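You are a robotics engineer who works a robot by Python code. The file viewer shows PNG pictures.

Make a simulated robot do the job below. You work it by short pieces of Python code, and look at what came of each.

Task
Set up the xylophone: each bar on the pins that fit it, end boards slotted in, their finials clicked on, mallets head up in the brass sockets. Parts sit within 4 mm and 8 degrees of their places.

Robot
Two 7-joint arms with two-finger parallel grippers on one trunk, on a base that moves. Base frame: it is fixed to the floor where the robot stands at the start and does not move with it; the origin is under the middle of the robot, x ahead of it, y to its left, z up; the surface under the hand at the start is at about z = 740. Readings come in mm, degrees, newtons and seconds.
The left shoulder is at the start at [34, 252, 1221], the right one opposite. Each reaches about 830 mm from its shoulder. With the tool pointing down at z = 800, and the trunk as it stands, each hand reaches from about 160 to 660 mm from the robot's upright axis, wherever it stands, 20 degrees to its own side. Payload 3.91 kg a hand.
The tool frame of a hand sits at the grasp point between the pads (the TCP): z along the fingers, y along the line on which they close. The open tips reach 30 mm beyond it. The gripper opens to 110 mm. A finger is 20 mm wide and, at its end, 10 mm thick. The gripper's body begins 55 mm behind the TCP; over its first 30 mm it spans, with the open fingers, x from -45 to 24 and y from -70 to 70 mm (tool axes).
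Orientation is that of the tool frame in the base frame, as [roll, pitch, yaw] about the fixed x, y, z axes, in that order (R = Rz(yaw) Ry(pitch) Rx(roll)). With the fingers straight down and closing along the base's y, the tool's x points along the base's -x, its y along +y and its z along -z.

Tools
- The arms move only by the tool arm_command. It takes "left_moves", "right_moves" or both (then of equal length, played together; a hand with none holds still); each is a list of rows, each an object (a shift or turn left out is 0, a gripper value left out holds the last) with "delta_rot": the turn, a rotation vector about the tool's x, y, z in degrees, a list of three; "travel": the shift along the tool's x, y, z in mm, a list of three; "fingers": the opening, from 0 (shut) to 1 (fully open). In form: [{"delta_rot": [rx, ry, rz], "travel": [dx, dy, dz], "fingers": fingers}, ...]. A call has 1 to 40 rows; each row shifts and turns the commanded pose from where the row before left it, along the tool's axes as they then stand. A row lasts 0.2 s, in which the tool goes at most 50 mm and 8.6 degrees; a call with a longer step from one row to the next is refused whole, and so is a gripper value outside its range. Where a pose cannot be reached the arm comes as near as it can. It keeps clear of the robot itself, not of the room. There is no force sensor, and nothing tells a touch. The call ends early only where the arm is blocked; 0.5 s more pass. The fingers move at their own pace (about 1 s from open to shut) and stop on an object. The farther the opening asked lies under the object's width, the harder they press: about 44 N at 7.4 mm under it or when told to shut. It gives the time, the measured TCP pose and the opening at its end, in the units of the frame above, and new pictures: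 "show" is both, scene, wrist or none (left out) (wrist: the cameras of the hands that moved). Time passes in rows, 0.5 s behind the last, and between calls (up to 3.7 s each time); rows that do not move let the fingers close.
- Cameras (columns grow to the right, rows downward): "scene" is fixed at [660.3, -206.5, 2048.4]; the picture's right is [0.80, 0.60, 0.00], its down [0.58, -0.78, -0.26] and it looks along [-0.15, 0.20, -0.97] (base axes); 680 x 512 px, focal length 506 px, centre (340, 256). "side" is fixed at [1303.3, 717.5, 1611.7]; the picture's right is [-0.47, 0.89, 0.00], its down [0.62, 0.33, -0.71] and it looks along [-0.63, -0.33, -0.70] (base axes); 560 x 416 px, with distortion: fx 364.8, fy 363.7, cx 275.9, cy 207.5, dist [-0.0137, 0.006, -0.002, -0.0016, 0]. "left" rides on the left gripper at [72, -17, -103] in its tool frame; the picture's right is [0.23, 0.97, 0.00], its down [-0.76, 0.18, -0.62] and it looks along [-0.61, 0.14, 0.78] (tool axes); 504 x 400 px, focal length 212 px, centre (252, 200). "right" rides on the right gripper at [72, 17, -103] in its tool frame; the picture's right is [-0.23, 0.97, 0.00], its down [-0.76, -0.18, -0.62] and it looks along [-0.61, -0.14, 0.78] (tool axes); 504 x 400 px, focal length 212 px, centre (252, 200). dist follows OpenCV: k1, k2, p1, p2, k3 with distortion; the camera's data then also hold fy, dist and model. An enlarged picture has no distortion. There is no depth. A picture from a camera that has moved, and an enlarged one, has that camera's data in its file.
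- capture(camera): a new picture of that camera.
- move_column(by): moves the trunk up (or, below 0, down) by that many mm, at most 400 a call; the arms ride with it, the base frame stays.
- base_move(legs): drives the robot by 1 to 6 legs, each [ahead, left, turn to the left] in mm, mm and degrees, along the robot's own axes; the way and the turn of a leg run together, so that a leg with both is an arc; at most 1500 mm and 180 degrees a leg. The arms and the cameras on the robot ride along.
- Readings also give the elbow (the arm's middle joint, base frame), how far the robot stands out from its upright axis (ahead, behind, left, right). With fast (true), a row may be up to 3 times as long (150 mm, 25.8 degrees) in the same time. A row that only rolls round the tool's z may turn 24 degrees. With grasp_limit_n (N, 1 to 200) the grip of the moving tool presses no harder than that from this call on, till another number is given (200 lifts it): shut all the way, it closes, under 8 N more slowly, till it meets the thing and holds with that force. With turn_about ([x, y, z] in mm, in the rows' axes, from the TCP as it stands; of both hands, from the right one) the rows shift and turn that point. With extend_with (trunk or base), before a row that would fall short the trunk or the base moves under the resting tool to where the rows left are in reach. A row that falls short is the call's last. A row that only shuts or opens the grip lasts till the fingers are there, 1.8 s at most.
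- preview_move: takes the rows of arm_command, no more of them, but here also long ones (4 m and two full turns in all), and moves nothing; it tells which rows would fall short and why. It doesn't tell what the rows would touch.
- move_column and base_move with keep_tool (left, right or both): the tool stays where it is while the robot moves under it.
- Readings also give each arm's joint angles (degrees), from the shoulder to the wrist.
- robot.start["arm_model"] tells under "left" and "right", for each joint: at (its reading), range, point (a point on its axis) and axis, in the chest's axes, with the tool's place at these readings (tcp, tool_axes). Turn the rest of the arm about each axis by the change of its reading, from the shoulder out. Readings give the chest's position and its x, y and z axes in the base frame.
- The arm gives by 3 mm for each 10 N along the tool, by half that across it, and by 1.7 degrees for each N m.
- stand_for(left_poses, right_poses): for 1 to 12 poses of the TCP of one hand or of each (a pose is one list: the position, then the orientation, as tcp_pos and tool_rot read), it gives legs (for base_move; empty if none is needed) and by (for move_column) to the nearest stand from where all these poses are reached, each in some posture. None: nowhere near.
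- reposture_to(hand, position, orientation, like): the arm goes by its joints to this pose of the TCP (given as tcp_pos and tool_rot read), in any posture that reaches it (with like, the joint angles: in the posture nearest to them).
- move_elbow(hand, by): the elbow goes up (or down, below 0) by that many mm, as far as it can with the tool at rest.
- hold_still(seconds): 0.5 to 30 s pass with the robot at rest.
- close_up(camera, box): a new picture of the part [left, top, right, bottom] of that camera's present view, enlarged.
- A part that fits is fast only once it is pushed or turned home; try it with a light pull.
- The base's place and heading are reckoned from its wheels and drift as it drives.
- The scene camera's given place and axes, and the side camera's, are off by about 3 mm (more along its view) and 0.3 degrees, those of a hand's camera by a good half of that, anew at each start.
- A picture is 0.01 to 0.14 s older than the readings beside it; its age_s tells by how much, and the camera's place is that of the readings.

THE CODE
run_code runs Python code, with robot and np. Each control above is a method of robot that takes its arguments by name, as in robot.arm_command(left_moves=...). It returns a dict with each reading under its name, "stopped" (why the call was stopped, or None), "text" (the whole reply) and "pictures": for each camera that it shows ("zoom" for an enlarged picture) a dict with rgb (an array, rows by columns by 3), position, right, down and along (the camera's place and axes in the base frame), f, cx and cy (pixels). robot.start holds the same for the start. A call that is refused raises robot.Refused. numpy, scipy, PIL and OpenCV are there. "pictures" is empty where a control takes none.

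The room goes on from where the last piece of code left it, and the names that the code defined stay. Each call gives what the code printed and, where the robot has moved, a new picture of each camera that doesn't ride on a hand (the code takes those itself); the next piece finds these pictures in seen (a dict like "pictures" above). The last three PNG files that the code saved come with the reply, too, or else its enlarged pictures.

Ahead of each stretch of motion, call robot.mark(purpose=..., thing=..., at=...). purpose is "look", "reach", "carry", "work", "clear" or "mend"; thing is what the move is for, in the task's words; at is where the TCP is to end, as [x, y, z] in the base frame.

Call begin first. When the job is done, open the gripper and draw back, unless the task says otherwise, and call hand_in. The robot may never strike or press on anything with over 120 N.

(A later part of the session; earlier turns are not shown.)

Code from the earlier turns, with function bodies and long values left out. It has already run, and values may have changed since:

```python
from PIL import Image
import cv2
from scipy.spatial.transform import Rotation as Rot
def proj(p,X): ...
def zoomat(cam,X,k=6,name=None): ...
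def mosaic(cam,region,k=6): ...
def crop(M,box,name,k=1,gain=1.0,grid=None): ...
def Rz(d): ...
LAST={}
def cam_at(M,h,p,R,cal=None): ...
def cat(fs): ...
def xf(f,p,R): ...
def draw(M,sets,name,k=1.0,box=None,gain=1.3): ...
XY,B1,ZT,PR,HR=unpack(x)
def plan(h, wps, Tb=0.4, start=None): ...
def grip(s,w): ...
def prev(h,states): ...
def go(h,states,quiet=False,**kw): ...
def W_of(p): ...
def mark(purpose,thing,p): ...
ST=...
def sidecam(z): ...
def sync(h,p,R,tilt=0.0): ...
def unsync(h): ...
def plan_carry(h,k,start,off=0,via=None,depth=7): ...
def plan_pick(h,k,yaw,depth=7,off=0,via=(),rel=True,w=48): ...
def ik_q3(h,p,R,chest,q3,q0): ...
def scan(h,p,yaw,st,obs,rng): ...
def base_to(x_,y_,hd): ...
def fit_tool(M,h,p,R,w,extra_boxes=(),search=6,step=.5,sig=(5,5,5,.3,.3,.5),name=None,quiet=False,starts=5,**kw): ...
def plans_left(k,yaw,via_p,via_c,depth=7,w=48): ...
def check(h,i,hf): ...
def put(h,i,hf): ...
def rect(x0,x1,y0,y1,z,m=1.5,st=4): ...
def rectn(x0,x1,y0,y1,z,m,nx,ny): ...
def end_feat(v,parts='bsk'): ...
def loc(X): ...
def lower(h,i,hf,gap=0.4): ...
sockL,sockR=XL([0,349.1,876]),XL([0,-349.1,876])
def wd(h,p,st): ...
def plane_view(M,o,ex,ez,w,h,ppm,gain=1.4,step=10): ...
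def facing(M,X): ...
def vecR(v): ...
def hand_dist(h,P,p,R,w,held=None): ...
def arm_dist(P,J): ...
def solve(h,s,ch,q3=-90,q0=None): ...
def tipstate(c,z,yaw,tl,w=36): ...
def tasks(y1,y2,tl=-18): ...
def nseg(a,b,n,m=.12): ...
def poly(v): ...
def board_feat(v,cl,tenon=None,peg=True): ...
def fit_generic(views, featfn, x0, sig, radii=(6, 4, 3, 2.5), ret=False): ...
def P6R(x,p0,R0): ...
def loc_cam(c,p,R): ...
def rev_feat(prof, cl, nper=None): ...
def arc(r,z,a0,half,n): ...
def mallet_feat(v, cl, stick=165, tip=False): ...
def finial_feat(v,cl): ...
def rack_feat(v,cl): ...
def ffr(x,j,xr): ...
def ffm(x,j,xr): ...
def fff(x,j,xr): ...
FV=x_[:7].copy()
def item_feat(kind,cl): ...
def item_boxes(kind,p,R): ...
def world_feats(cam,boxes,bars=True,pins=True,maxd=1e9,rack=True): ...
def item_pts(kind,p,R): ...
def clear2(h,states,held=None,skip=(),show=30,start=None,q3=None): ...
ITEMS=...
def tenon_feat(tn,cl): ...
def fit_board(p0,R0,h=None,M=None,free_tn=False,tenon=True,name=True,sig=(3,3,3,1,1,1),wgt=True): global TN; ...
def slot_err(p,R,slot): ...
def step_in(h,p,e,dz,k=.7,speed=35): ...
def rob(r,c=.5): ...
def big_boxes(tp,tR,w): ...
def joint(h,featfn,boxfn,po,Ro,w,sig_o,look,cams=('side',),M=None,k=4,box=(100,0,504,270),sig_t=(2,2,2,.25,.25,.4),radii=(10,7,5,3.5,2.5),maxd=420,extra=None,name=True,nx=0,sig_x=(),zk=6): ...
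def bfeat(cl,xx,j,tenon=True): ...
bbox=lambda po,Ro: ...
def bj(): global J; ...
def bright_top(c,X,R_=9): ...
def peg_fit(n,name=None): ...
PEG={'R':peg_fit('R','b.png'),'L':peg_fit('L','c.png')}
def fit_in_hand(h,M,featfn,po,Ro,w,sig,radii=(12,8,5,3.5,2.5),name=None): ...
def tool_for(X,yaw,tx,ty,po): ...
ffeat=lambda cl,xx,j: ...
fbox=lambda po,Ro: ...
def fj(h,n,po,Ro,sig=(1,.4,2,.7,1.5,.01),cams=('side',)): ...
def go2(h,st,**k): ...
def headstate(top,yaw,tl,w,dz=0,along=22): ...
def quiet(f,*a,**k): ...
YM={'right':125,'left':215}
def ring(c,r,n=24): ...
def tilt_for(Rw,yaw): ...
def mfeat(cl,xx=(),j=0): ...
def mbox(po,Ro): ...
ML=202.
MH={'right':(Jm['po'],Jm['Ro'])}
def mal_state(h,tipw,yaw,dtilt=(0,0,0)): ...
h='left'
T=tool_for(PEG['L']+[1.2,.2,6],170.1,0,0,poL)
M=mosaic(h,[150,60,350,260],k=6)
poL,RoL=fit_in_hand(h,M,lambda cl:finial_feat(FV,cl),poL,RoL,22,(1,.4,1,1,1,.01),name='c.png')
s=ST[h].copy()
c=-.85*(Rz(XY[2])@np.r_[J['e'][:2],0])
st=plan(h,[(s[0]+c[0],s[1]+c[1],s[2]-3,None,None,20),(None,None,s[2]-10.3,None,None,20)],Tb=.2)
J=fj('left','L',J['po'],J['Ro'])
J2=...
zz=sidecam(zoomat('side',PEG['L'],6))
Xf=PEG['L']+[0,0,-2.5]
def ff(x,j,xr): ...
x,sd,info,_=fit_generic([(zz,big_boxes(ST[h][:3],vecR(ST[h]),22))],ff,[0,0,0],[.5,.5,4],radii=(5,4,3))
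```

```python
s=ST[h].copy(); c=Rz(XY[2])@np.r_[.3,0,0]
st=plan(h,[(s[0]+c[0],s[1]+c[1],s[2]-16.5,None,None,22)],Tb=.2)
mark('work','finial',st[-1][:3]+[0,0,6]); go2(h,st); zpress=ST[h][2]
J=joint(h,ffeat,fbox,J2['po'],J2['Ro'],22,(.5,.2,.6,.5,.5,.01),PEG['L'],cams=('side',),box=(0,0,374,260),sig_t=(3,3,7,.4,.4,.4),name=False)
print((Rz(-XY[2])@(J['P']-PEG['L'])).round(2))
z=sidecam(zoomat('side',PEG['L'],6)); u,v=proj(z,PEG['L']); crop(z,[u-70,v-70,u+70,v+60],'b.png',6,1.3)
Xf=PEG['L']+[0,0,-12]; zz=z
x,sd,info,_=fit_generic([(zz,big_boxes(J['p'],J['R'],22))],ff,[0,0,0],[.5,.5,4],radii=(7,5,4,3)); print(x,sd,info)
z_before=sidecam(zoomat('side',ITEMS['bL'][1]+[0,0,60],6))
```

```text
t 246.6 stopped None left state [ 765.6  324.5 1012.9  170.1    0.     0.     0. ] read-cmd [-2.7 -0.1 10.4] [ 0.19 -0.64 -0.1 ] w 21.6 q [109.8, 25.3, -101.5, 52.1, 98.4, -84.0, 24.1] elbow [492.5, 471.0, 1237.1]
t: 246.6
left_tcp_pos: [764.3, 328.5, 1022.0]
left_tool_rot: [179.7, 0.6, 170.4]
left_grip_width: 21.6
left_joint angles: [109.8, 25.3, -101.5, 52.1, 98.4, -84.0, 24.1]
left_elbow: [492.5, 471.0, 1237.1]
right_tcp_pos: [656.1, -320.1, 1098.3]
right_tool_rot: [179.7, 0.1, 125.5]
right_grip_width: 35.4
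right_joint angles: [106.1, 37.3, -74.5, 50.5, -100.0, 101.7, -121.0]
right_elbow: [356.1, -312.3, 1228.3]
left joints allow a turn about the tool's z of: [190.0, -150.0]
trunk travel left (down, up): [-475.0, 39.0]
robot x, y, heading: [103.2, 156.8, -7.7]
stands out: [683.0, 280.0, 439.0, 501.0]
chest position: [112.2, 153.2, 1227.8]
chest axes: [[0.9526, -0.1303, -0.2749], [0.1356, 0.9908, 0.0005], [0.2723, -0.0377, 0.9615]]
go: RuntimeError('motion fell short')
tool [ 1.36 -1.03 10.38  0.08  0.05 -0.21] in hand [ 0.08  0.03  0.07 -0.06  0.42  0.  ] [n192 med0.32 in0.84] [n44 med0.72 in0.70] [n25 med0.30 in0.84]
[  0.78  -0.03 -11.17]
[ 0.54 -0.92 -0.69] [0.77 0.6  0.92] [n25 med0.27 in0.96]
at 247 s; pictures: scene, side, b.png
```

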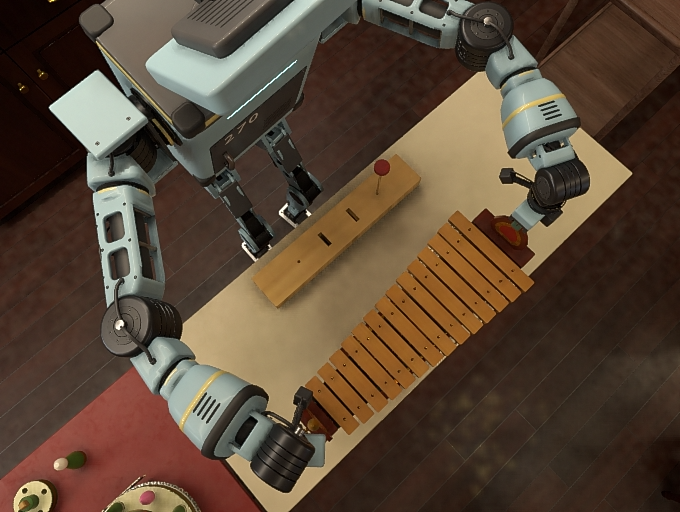

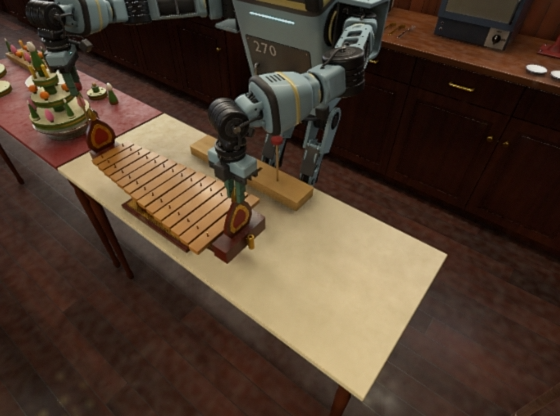

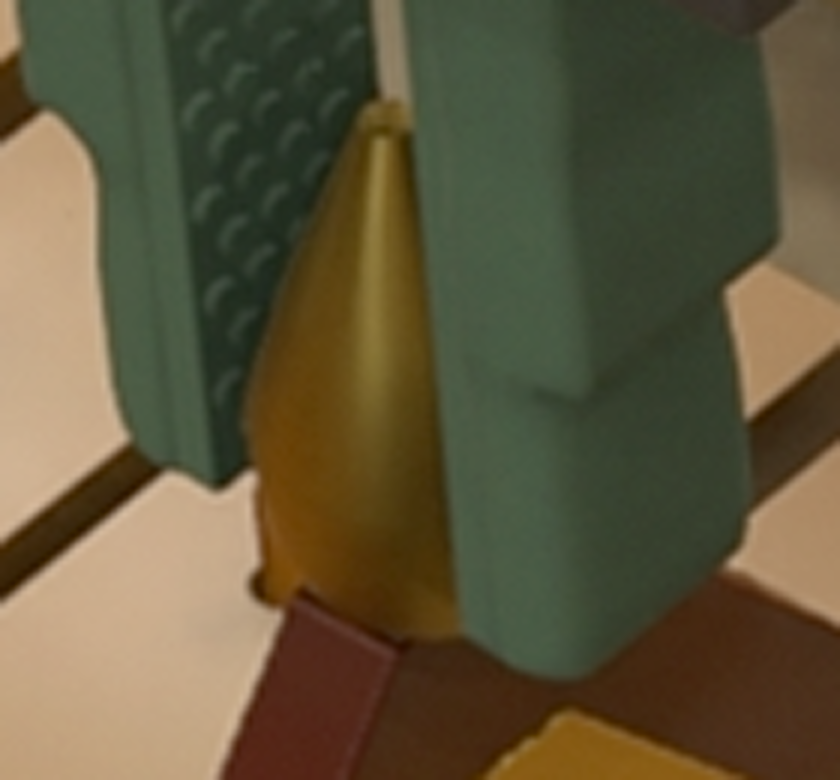

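```python
s=ST[h].copy(); print(s)
st=plan(h,[(None,None,s[2]+8.2+3.5,None,None,24)],Tb=.2)
mark('work','finial',st[-1][:3]); go2(h,st)
z_after=sidecam(zoomat('side',ITEMS['bL'][1]+[0,0,60],6))
Image.fromarray(np.hstack([z_before['rgb'][:,130:430],z_after['rgb'][:,130:430]])).resize((1400,971),Image.BICUBIC).save('c.png')
p_,R_,_=fit_board(ITEMS['bL'][1],ITEMS['bL'][2],h,None,tenon=False,name=False)
J=joint(h,ffeat,fbox,J2['po'],J2['Ro'],22,(.5,.2,.6,.5,.5,.01),PEG['L'],cams=('side',),box=(0,0,374,260),sig_t=(3,3,7,.4,.4,.4),name=False)
print((Rz(-XY[2])@(J['P']-PEG['L'])).round(2))
z=sidecam(zoomat('side',PEG['L'],6)); u,v=proj(z,PEG['L']); crop(z,[u-70,v-70,u+70,v+60],'b.png',6,1.3);
```

```text
[ 765.63  324.52 1012.87  170.1     0.      0.      0.  ]
t 247.7 stopped None left state [ 765.6  324.5 1024.6  170.1    0.     0.     0. ] read-cmd [-3.2 -0.7  1.4] [ 0.15 -0.33 -0.1 ] w 21.6 q [110.3, 25.7, -101.1, 52.7, 98.3, -84.8, 24.5] elbow [494.2, 475.3, 1239.9]
board d [-1.58  0.04  3.51  0.17  0.32 -0.08] sd [0.08 0.04 0.04 0.04 0.1  0.04] [n196 med0.32 in0.89] [n181 med0.34 in0.85]
tool [-0.58 -1.3   2.81  0.22 -0.25 -0.26] in hand [-0.04  0.21  0.59 -0.1   0.78  0.  ] [n198 med0.37 in0.76] [n43 med0.56 in0.65] [n25 med0.43 in0.80]
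[-0.81 -0.34 -7.56]
at 248 s; pictures: scene, side, c.png, b.png
```

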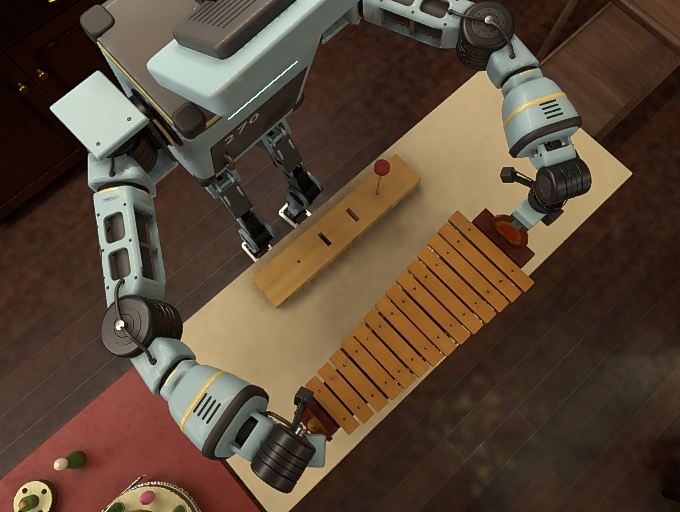

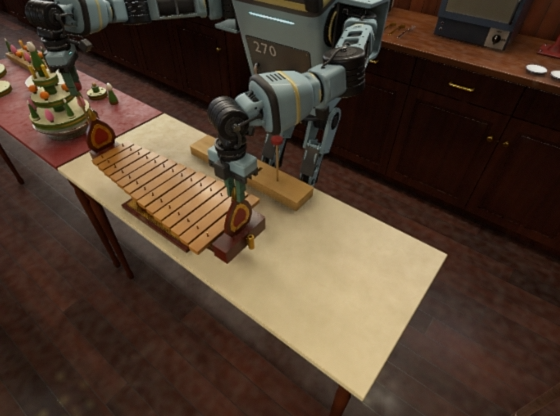

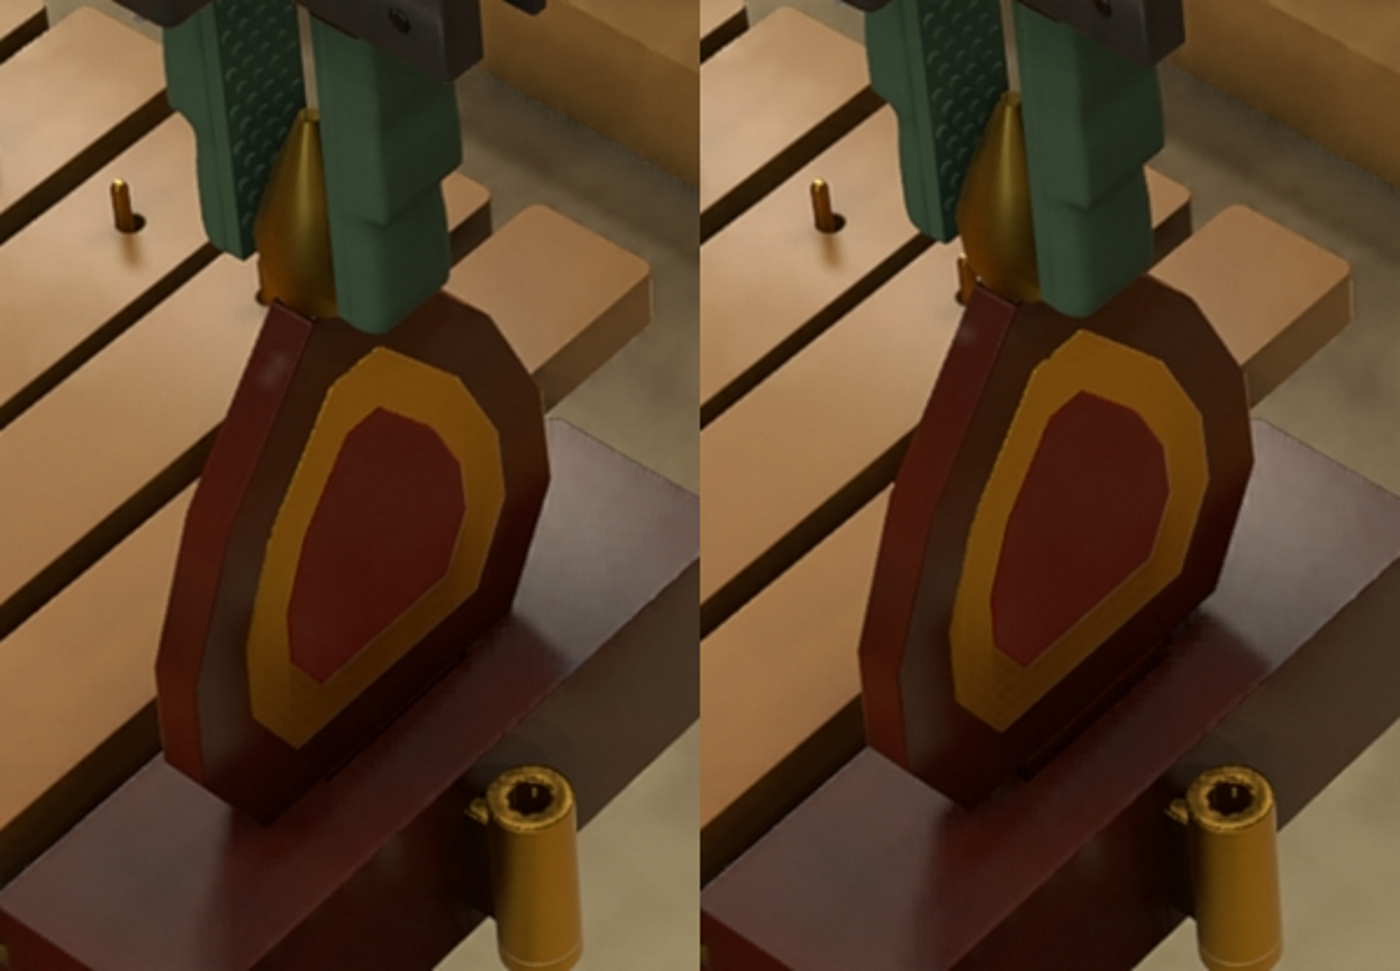

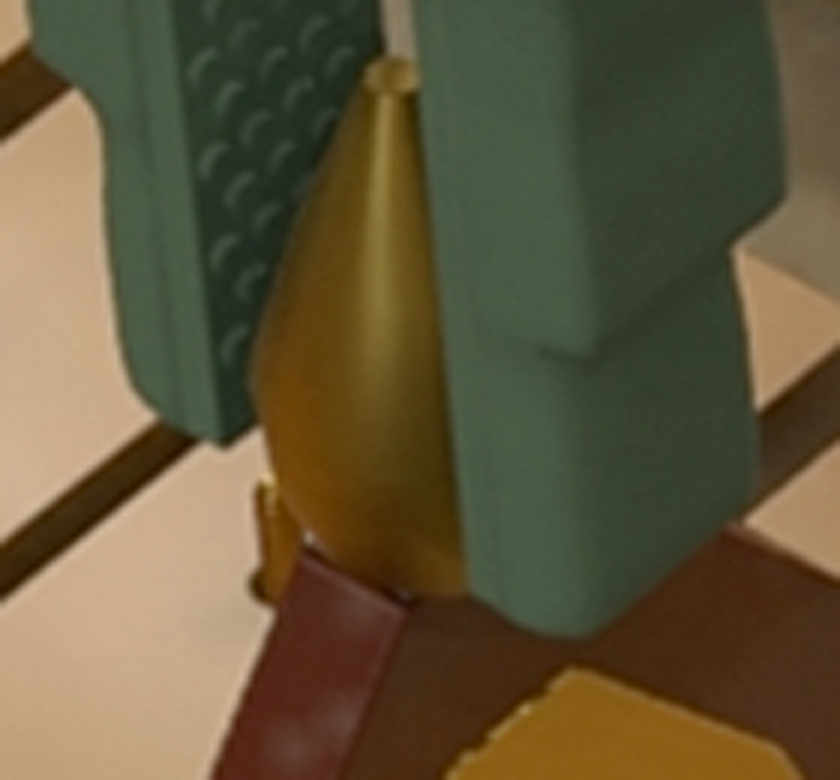

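```python
s=ST[h].copy(); ch=(W_of(LAST['chest position']),np.array(LAST['chest axes']).T)
dn=plan(h,[(s[0]+.9,s[1]-.1,s[2]-5.6,None,None,22)],Tb=.2)
op=np.array(grip(dn[-1],40)); o=op[-1]
ITEMS['f2']=('f',np.array([766.2,323.45,987.9]),np.eye(3))
top=ITEMS['mL'][1]; hov=headstate(top,YM[h],0,58,dz=28)
up=plan(h,[(s[0]-24,s[1]+4,1066,None,None,170)],Tb=.3,start=o)
tr=plan(h,[(540,285,1035,205,58,225),(hov[0],hov[1],hov[2],YM[h],58,200)],Tb=.4,start=up[-1])
clear2(h,np.vstack([up,tr]),start=o,show=60); prev(h,np.vstack([dn,op,up,tr]))
for q3 in(-95,-105,-115):
    for sx in (hov,headstate(top,YM[h],0,50,dz=-4),headstate(top,YM[h],0,50,dz=45),headstate(np.r_[sockL[:2],1090],YM[h],0,50)):
        q,m,_=solve(h,sx,ch,q3); print(q3,round(m),np.round(q))
```

```text
clear(14 rows, joint margin 10@14): f2/fing 7@0; bL/fing 14@0; mL/fing 17@14; f2/body 46@0
preview 18 every row is in reach
-95 10 [104.  44. -95. 134.  84. -86. 133.]
-95 11 [ 98.  44. -95. 133.  78. -86. 133.]
-95 10 [107.  44. -95. 134.  88. -86. 133.]
-95 20 [115.  26. -95.  46.  96. -95.  63.]
-105 10 [ 113.   43. -105.  134.   87.  -79.  134.]
-105 11 [ 107.   43. -105.  133.   81.  -79.  134.]
-105 10 [ 117.   43. -105.  134.   90.  -79.  134.]
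-105 24 [ 119.   26. -105.   46.  105.  -91.   62.]
-115 10 [ 123.   40. -115.  134.   89.  -71.  134.]
-115 11 [ 116.   40. -115.  133.   83.  -71.  135.]
-115 10 [ 126.   40. -115.  134.   93.  -71.  133.]
-115 27 [ 122.   24. -115.   46.  113.  -88.   61.]
at 248 s; pictures: scene, side
```

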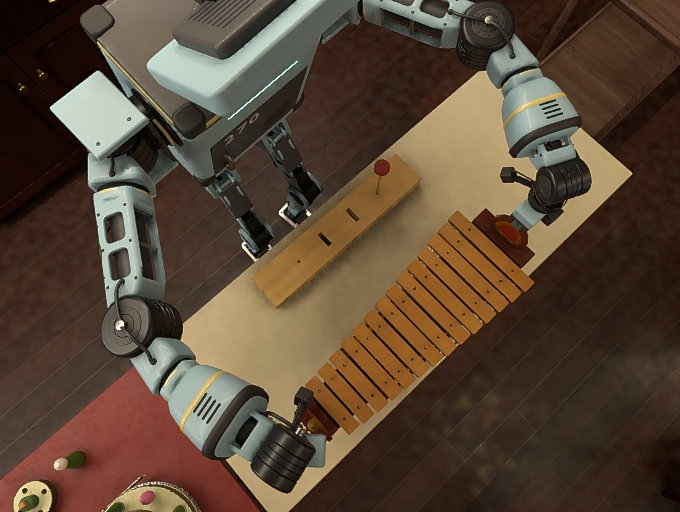

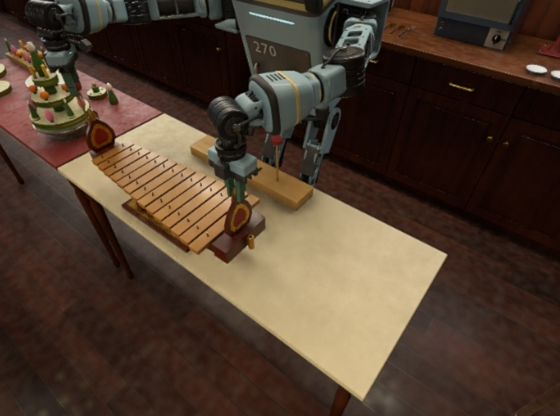

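```python
mark('work','finial',dn[-1][:3]); go(h,dn)
mark('clear','finial',up[-1][:3]); go(h,np.vstack([op,up]))
p_,R_,_=fit_board(ITEMS['bL'][1],ITEMS['bL'][2],h,None,tenon=False,name=False); ITEMS['bL']=('b',p_,R_)
z=sidecam(zoomat('side',ITEMS['bL'][1]+[0,0,70],6)); crop(z,[100,0,460,416],'c.png',2.2,1.2)
h='right'
src='''
def sock_feat(c,cl):
    a0=np.arctan2(cl[1]-c[1],cl[0]-c[0]); f=cat([arc(8.3,0,a0+np.pi,100,24),arc(4.2,0,a0,180,24)]); return f[0]+c,f[1]
def mj(h,sk,cams=(),sig=(.3,.2,.3,.3,.3,.01),sig_t=(3,3,3,.4,.4,.4),name='b.png'):
    po_,Ro_=MH[h]; look=np.r_[sk[:2],930]
    Jm=joint(h,mfeat,mbox,po_,Ro_,36,sig,look,cams=cams,box=(110,0,460,230) if h=='right' else (44,0,394,230),k=5,sig_t=sig_t,maxd=470)
    tip=Jm['P']+Jm['Q']@[0,0,-ML]; Jm['tip']=tip; cam=Jm['cam']
    u,v=proj(cam,np.r_[sk[:2],876]); cl=loc_cam(cam,Jm['P'],Jm['Q'])
    draw(Jm['M'],[(proj(cam,ring(np.r_[sk[:2],876],4.15)),(0,255,255)),(proj(cam,ring(np.r_[sk[:2],876],8.3)),(0,255,255)),(proj(cam,xf(mfeat(cl),Jm['P'],Jm['Q'])[0]),(255,0,255))],name,7,[u-60,v-60,u+60,v+70])
    Jm['e']=Rz(-XY[2])@(tip-np.r_[sk[:2],876]); print('tip minus socket top',Jm['e'].round(2),'lean',(Rz(-XY[2])@Jm['Q'][:,2]*57.3)[:2].round(2)); return Jm
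'''
open('lib11.py','a').write(src); exec(src)
Jm=mj(h,sockR,cams=('side',))
```

```text
t 248.6 stopped None left state [ 766.5  324.4 1019.   170.1    0.     0.     0. ] read-cmd [-3.3  0.   3. ] [ 0.06 -0.21 -0.1 ] w 21.6 q [109.7, 25.2, -101.0, 51.7, 98.3, -84.6, 24.0] elbow [491.9, 470.6, 1234.5]
t 250.8 stopped None left state [ 741.6  328.5 1066.   170.1    0.     0.    40. ] read-cmd [-3.3 -1.6  2.6] [ 0.06 -0.21 -0.1 ] w 40.5 q [115.4, 30.4, -102.0, 62.8, 100.2, -87.3, 29.5] elbow [481.7, 503.8, 1265.7]
board d [-0.73 -0.12 -0.03 -0.05 -0.1  -0.1 ] sd [0.07 0.04 0.04 0.04 0.08 0.04] [n207 med0.34 in0.87] [n207 med0.41 in0.85]
tool [-0.4  -0.8   1.14  0.27 -0.37  0.04] in hand [ 0.03  0.01 -0.12  0.04 -0.03  0.  ] [n168 med0.66 in0.65] [n94 med0.25 in0.98] [n30 med0.42 in0.97]
tip minus socket top [ 2.03  1.06 14.26] lean [-0.31 -0.29]
at 251 s; pictures: scene, side, c.png, a.png, b.png
```

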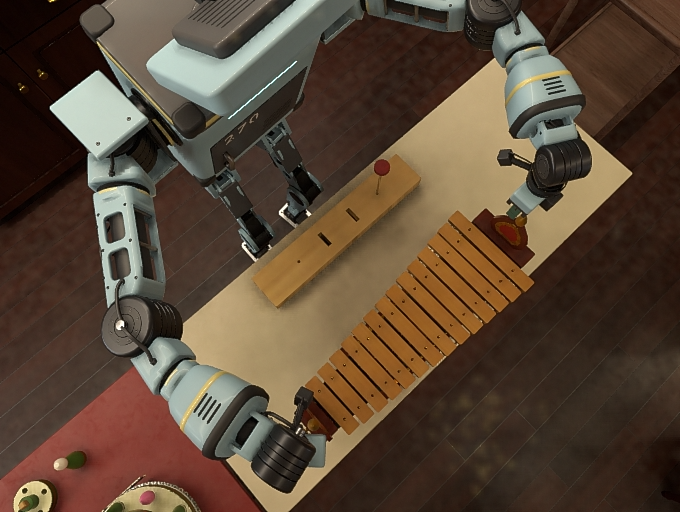

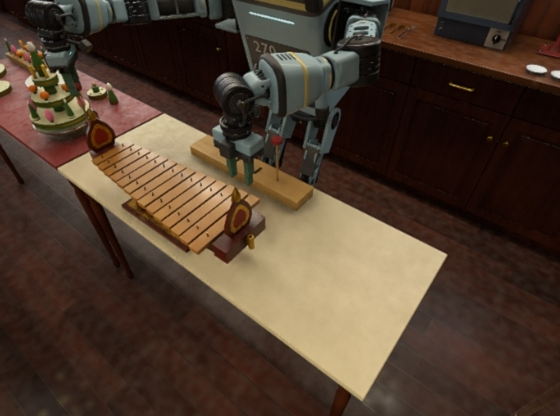

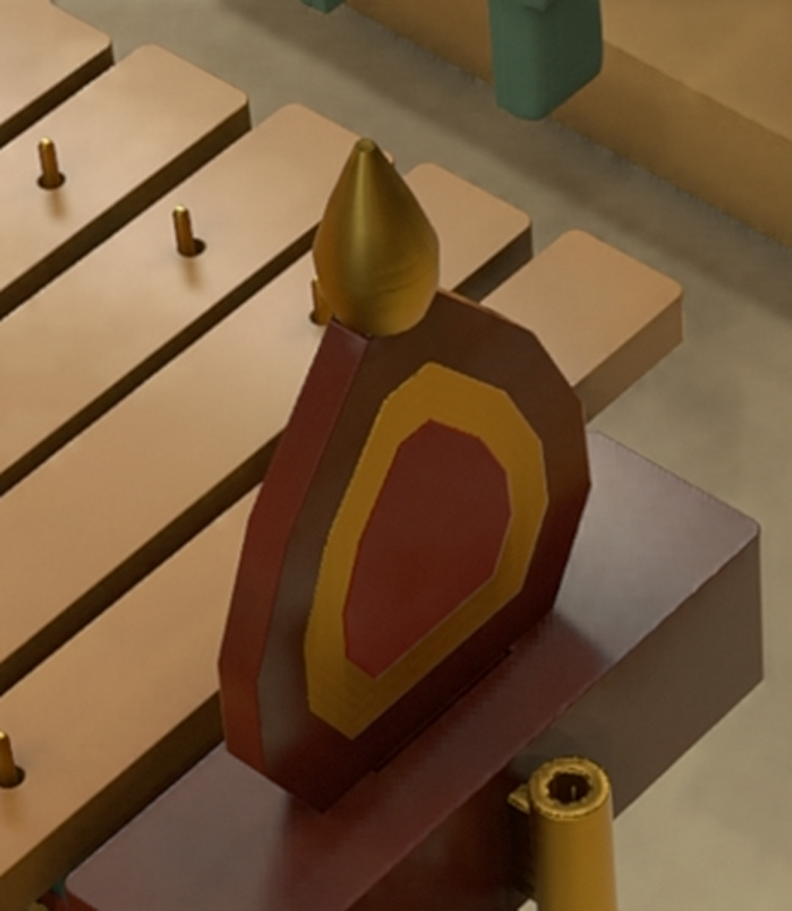

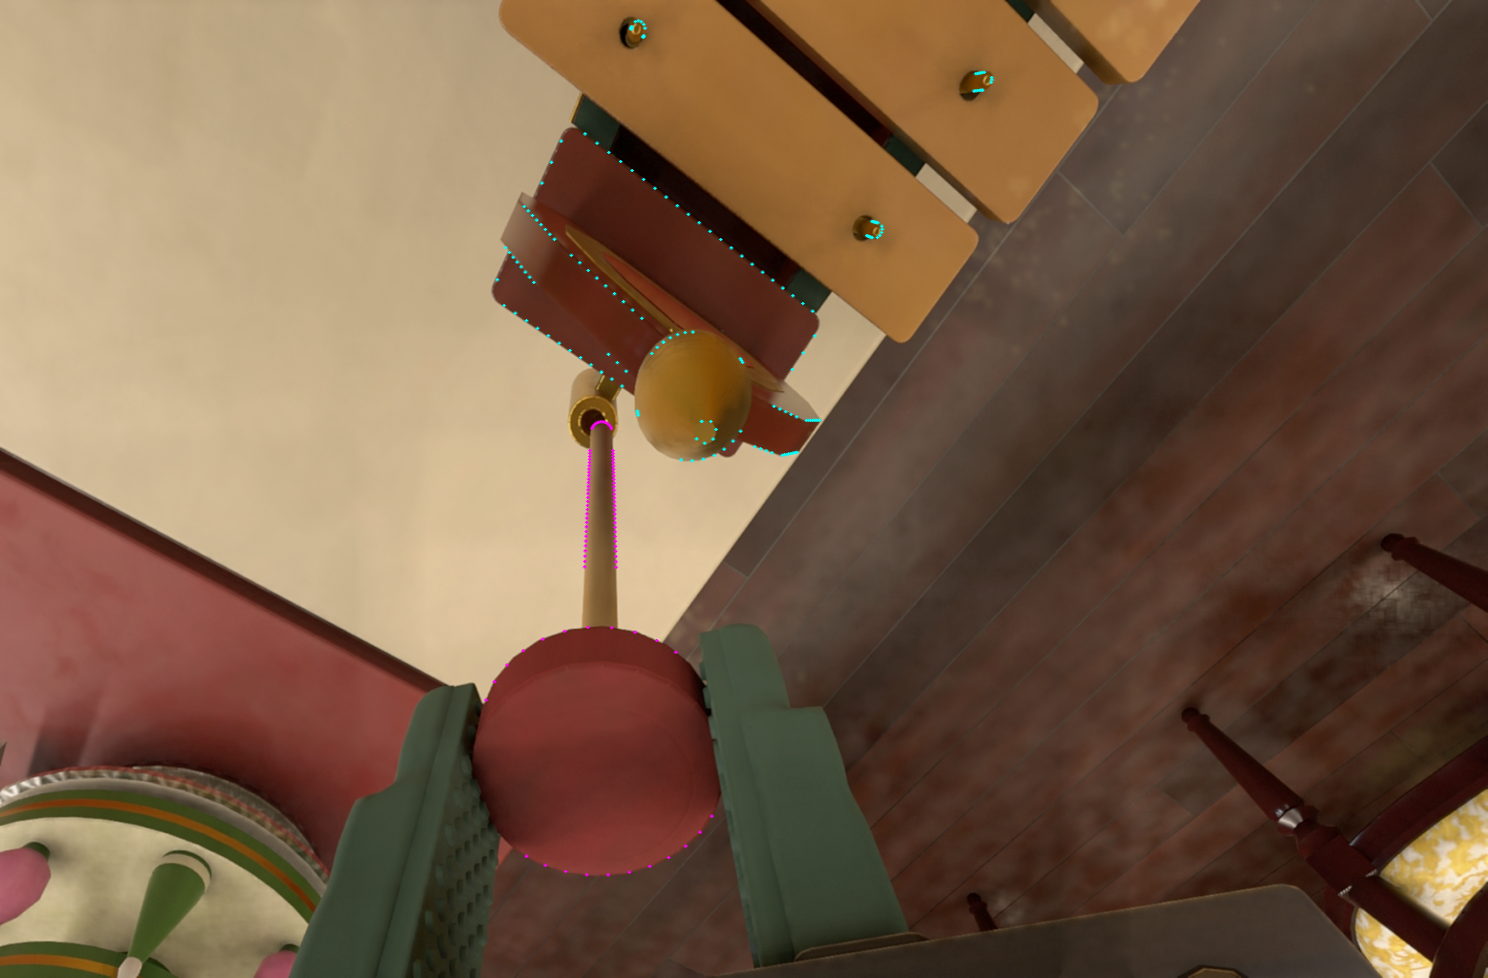

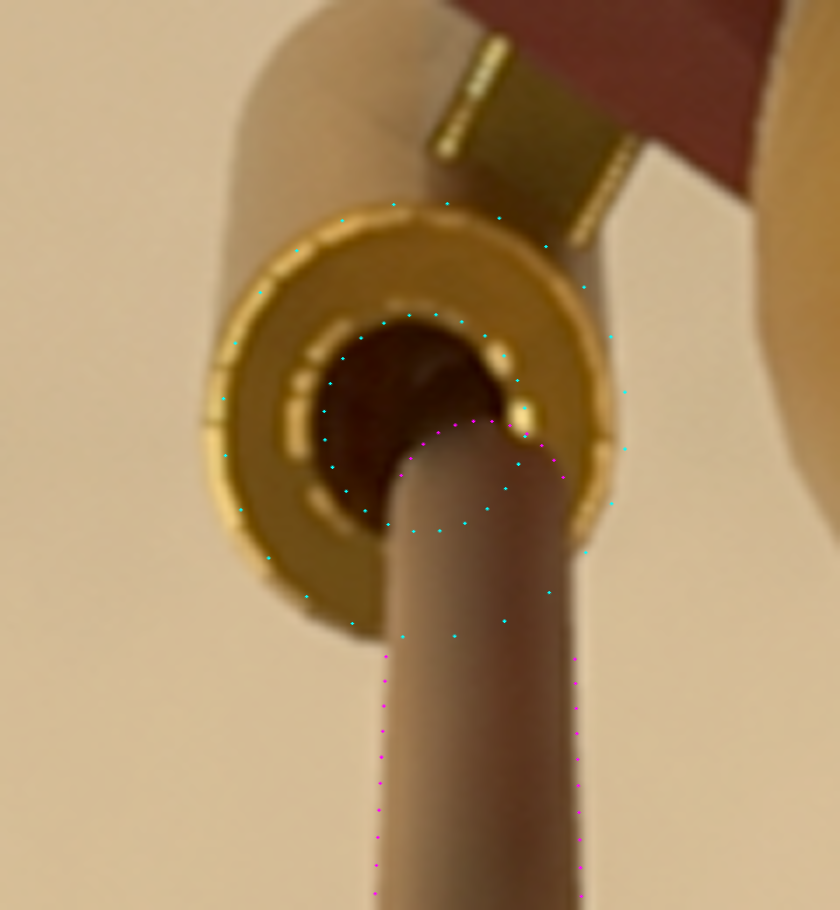

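```python
src='''
def sock_fit(Jm,sk,name='b.png'):
    cam=Jm['cam']; c0=np.r_[sk[:2],876.]; P,Q=Jm['P'],Jm['Q']; bx=[(P,Q,[-4.6,-4.6,-ML-1],[4.6,4.6,0])]
    a0=np.arctan2(*(cam['position']-c0)[[1,0]])
    def ff(x,j,xr):
        f=cat([arc(x[2],0,a0+np.pi,95,40),arc(x[3],-.3,a0,170,36)]); return cam,(f[0]+c0+np.r_[x[:2],0],f[1])
    x,sd,info,oks=fit_generic([(cam,bx)],ff,[0,0,8.45,4.05],[2,2,.15,.15],radii=(4,3,2,1.5))
    c=c0+np.r_[x[:2],0]; e=Rz(-XY[2])@(Jm['tip']-c); u,v=proj(cam,c)
    draw(Jm['M'],[(proj(cam,ff(x,0,x)[1][0][oks[0]]),(0,255,255)),(proj(cam,xf(mfeat(loc_cam(cam,P,Q)),P,Q)[0]),(255,0,255))],name,7,[u-60,v-60,u+60,v+70])
    print('socket shift',x.round(2),info,'tip minus socket',e.round(2)); Jm['e']=e; Jm['c']=c; return e
'''
open('lib11.py','a').write(src); exec(src)
e=sock_fit(Jm,sockR)
```

```text
socket shift [-0.45 -0.53  7.79  4.16] [n38 med0.22 in0.95] tip minus socket [ 2.38  1.66 14.26]
at 251 s; pictures: b.png
```

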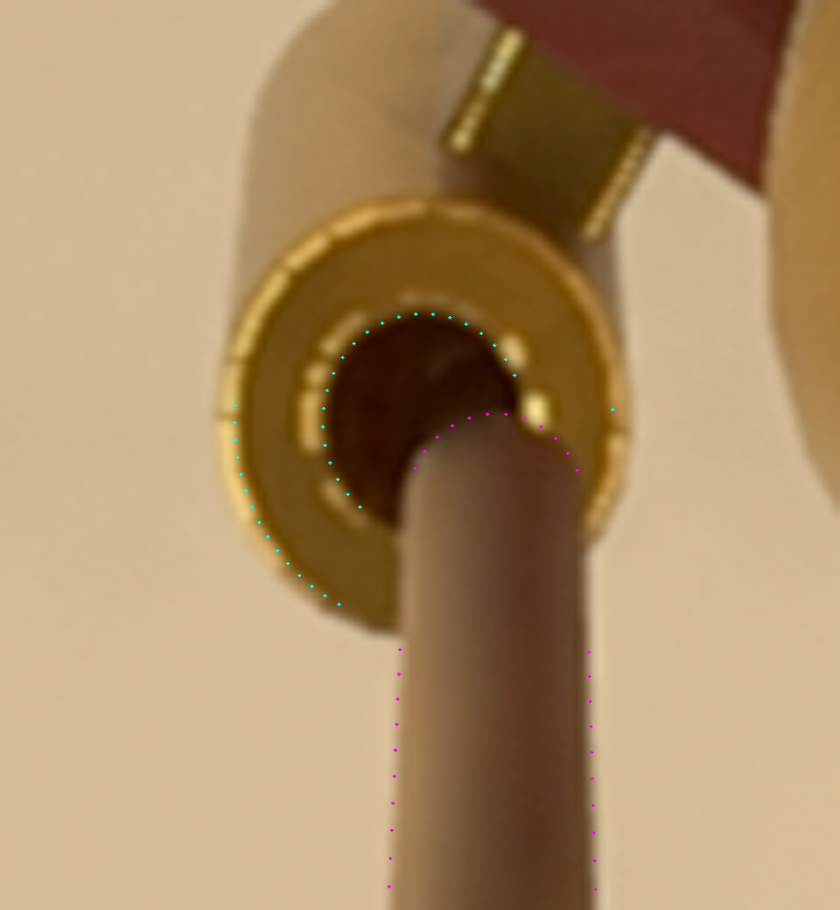

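```python
s=ST[h].copy(); c=-.88*(Rz(XY[2])@np.r_[e[:2],0])
st=plan(h,[(s[0]+c[0],s[1]+c[1],s[2]-9.3,None,None,30)],Tb=.2)
mark('carry','mallet',np.r_[sockR[:2],1054]); go(h,st)
Jm=mj(h,sockR,cams=('side',)); e=sock_fit(Jm,sockR)
```

```text
t 251.8 stopped None right state [ 651.2 -324.8 1092.7  125.     0.1    0.     0. ] read-cmd [-1.5 -0.5 -0.3] [ 0.16 -0.31 -0.1 ] w 35.4 q [105.1, 38.4, -74.4, 52.3, -99.8, 101.1, -120.2] elbow [350.0, -320.5, 1227.2]
tool [-0.38  0.03 -0.2  -0.07 -0.22  0.16] in hand [ 0.13  0.01 -0.34 -0.07  0.29 -0.  ] [n115 med0.93 in0.53] [n94 med0.41 in0.99] [n16 med1.17 in0.38]
tip minus socket top [-1.13  0.2   3.85] lean [-0.07 -0.23]
socket shift [ 0.15 -1.04  8.03  4.05] [n16 med0.06 in1.00] tip minus socket [-1.46  1.19  3.85]
at 252 s; pictures: scene, side, a.png, b.png
```

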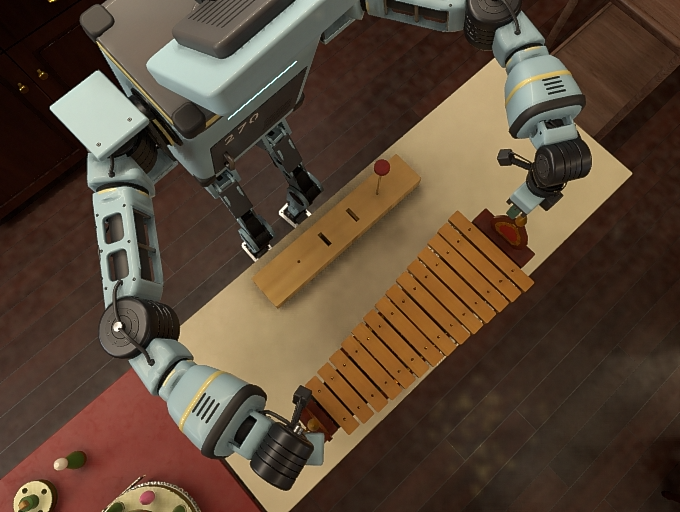

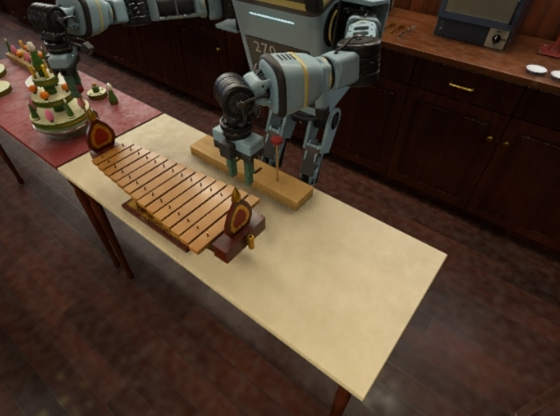

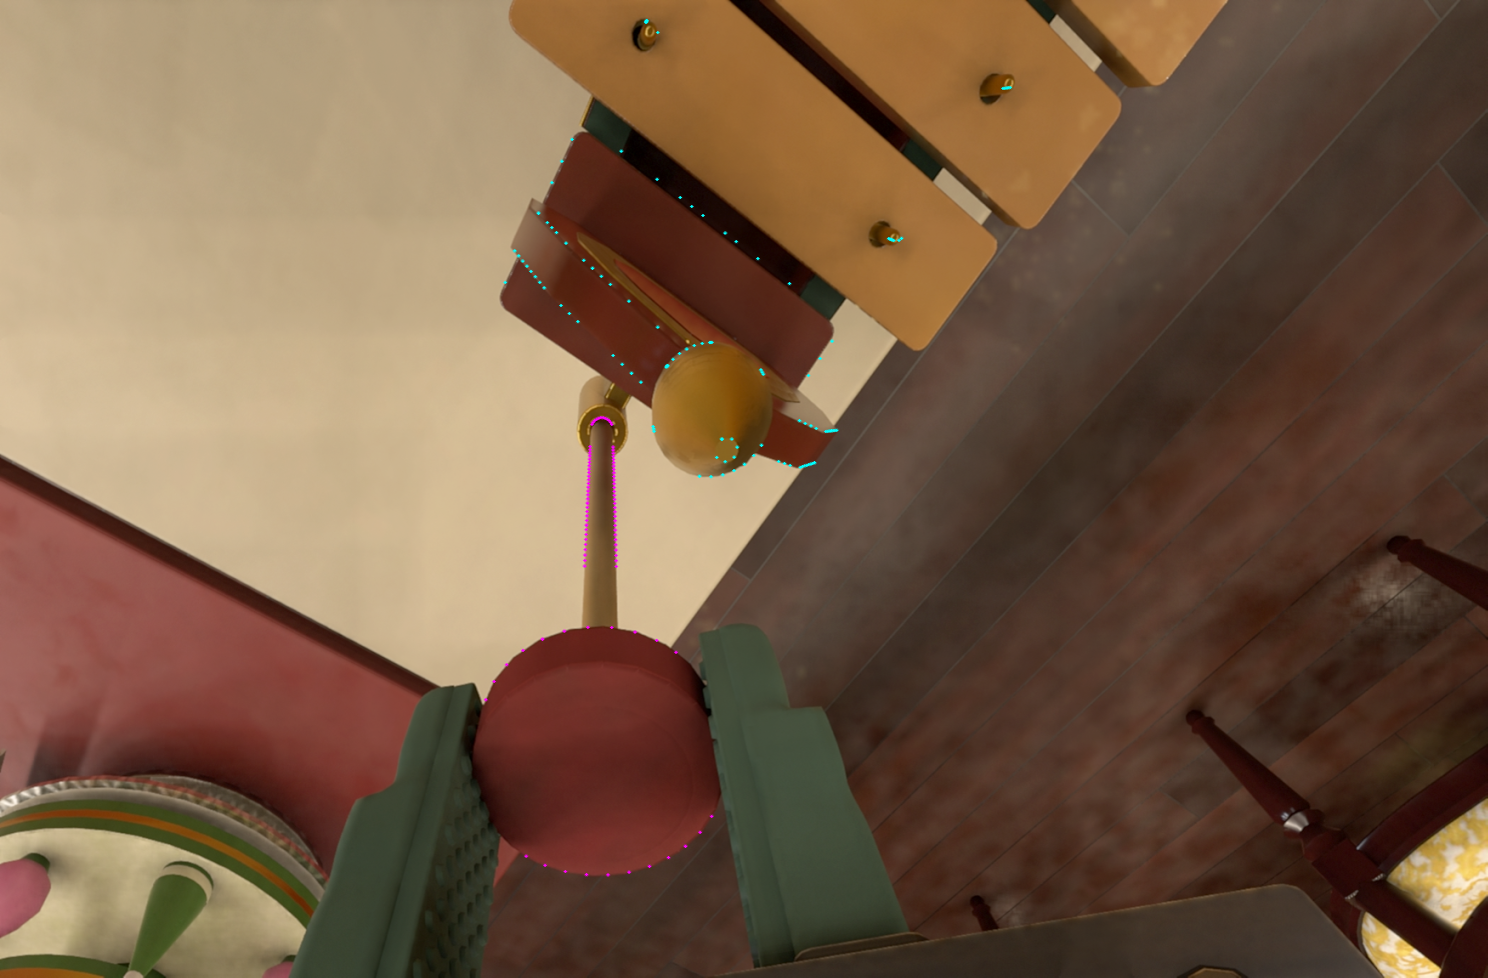

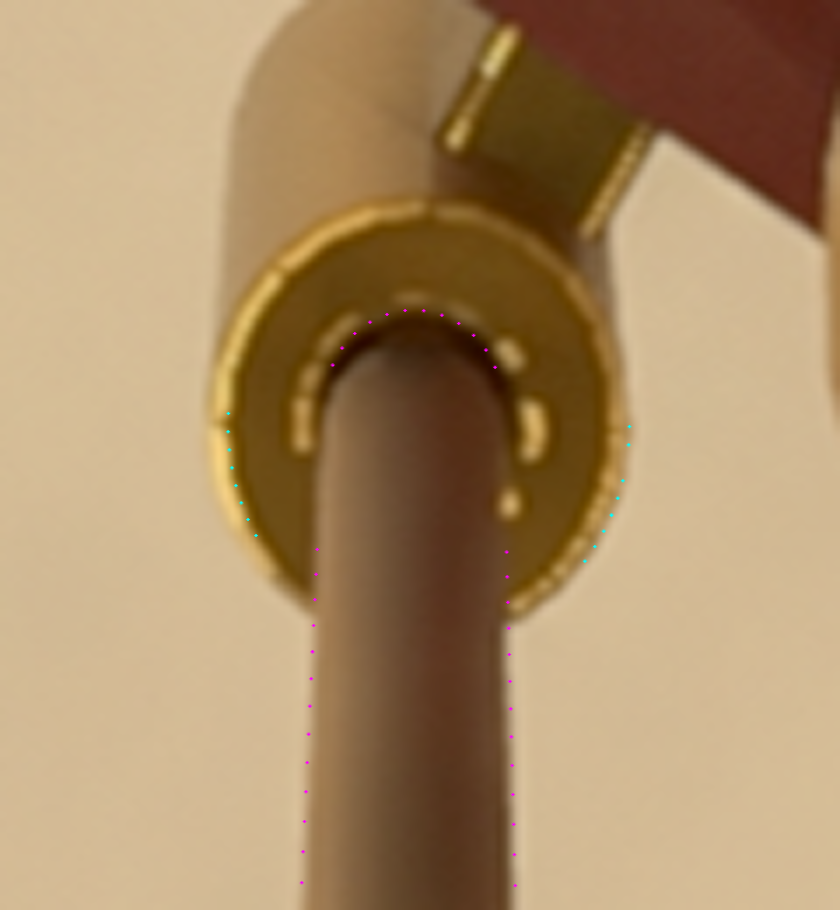

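```python
src='''
def tip_vs_socket(h,sk,dv,dz,name='b.png',x0=(0,0)):
    # tool orientation = state turned by dv (deg, world), tool height = state + dz; the socket ring gives the lateral offset
    s=ST[h]; p=s[:3]+[0,0,dz]; R=Rot.from_rotvec(np.radians(dv)).as_matrix()@vecR(s); po_,Ro_=MH[h]; P,Q=p+R@po_,R@Ro_; tip=P+Q@[0,0,-ML]
    c0=np.r_[tip[:2]+x0,876.]; pic=robot.capture(camera=h)['pictures'][h]; u,v=proj(cam_at(pic,h,p,R),c0)
    M=mosaic(h,[int(u)-40,int(v)-33,int(u)+44,int(v)+33],k=6); cam=cam_at(M,h,p,R); a0=np.arctan2(*(cam['position']-c0)[[1,0]])
    g=cv2.GaussianBlur(M['rgb'].astype(np.float32),(0,0),.7); best=[]
    an=a0+np.radians(np.linspace(-150,150,90)); U=np.c_[np.cos(an),np.sin(an),0*an]
    def smp(X): uv=proj(cam,X); return cv2.remap(g,uv[None,:,0].astype(np.float32),uv[None,:,1].astype(np.float32),cv2.INTER_LINEAR)[0]
    def sc(d):
        c=c0+np.r_[d,0]; return np.linalg.norm(smp(c+U*8.0)-smp(c+U*7.3),axis=1).clip(0,70).mean()+np.abs(smp(c+U*8.0)-smp(c+U*8.75))[:,2].clip(0,70).mean()
    gx=np.arange(-5,5.01,.25); S_=np.array([[sc((a,b)) for b in gx] for a in gx]); i,j=np.unravel_index(S_.argmax(),S_.shape); d=np.array([gx[i],gx[j]])
    gx=np.arange(-.3,.31,.05); S_=np.array([[sc(d+(a,b)) for b in gx] for a in gx]); i,j=np.unravel_index(S_.argmax(),S_.shape); d=d+[gx[i],gx[j]]
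    c=c0+np.r_[d,0]; e=Rz(-XY[2])@(tip-c); u,v=proj(cam,c)
    draw(M,[(proj(cam,ring(c,8.4,40)),(0,255,255)),(proj(cam,ring(c,4.15)),(0,255,255)),(proj(cam,xf(mfeat(loc_cam(cam,P,Q)),P,Q)[0]),(255,0,255))],name,6,[u-65,v-65,u+65,v+75])
    print('tip minus socket',e.round(2)); return e
'''
open('lib11.py','a').write(src); exec(src)
e=tip_vs_socket(h,sockR,(.2,-.33,.04),.5)
```

```text
tip minus socket [-0.37  0.39  4.2 ]
at 252 s; pictures: b.png
```

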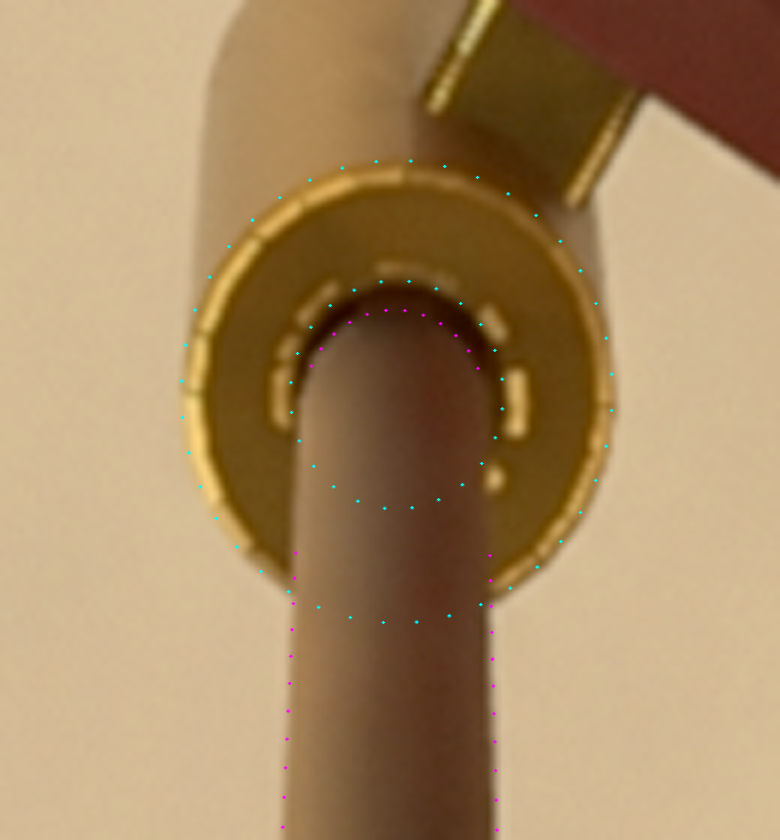

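```python
s=ST[h].copy(); c=-.7*(Rz(XY[2])@np.r_[e[:2],0])
st=plan(h,[(s[0]+c[0],s[1]+c[1],s[2]-8.5,None,None,20)],Tb=.2); print(st.round(1))
go(h,st)
Jm=mj(h,sockR,cams=('side',),sig=(.1,.1,.3,.05,.05,.01),name='c.png'); e=tip_vs_socket(h,sockR,(.2,-.33,.04),.5)
```

```text
[[ 651.2 -324.8 1091.3  125.     0.1    0.     0. ]
 [ 651.3 -324.9 1088.4  125.     0.1    0.     0. ]
 [ 651.4 -325.  1085.6  125.     0.1    0.     0. ]
 [ 651.4 -325.1 1084.2  125.     0.1    0.     0. ]]
t 252.8 stopped None right state [ 651.4 -325.1 1084.2  125.     0.1    0.     0. ] read-cmd [-1.8  1.4  0.2] [ 0.05 -0.14 -0.2 ] w 35.4 q [104.5, 38.0, -74.6, 51.9, -100.0, 100.5, -120.3] elbow [353.0, -316.0, 1224.4]
tool [-0.12  0.66  2.99  0.12 -0.42  0.15] in hand [ 0.03 -0.   -0.13  0.03 -0.02  0.  ] [n169 med0.78 in0.60] [n93 med0.32 in0.92] [n19 med0.19 in0.95]
tip minus socket top [ 0.49  0.32 -1.68] lean [-0.38 -0.16]
tip minus socket [ 0.82  0.24 -4.3 ]
at 253 s; pictures: scene, side, a.png, c.png, b.png
```

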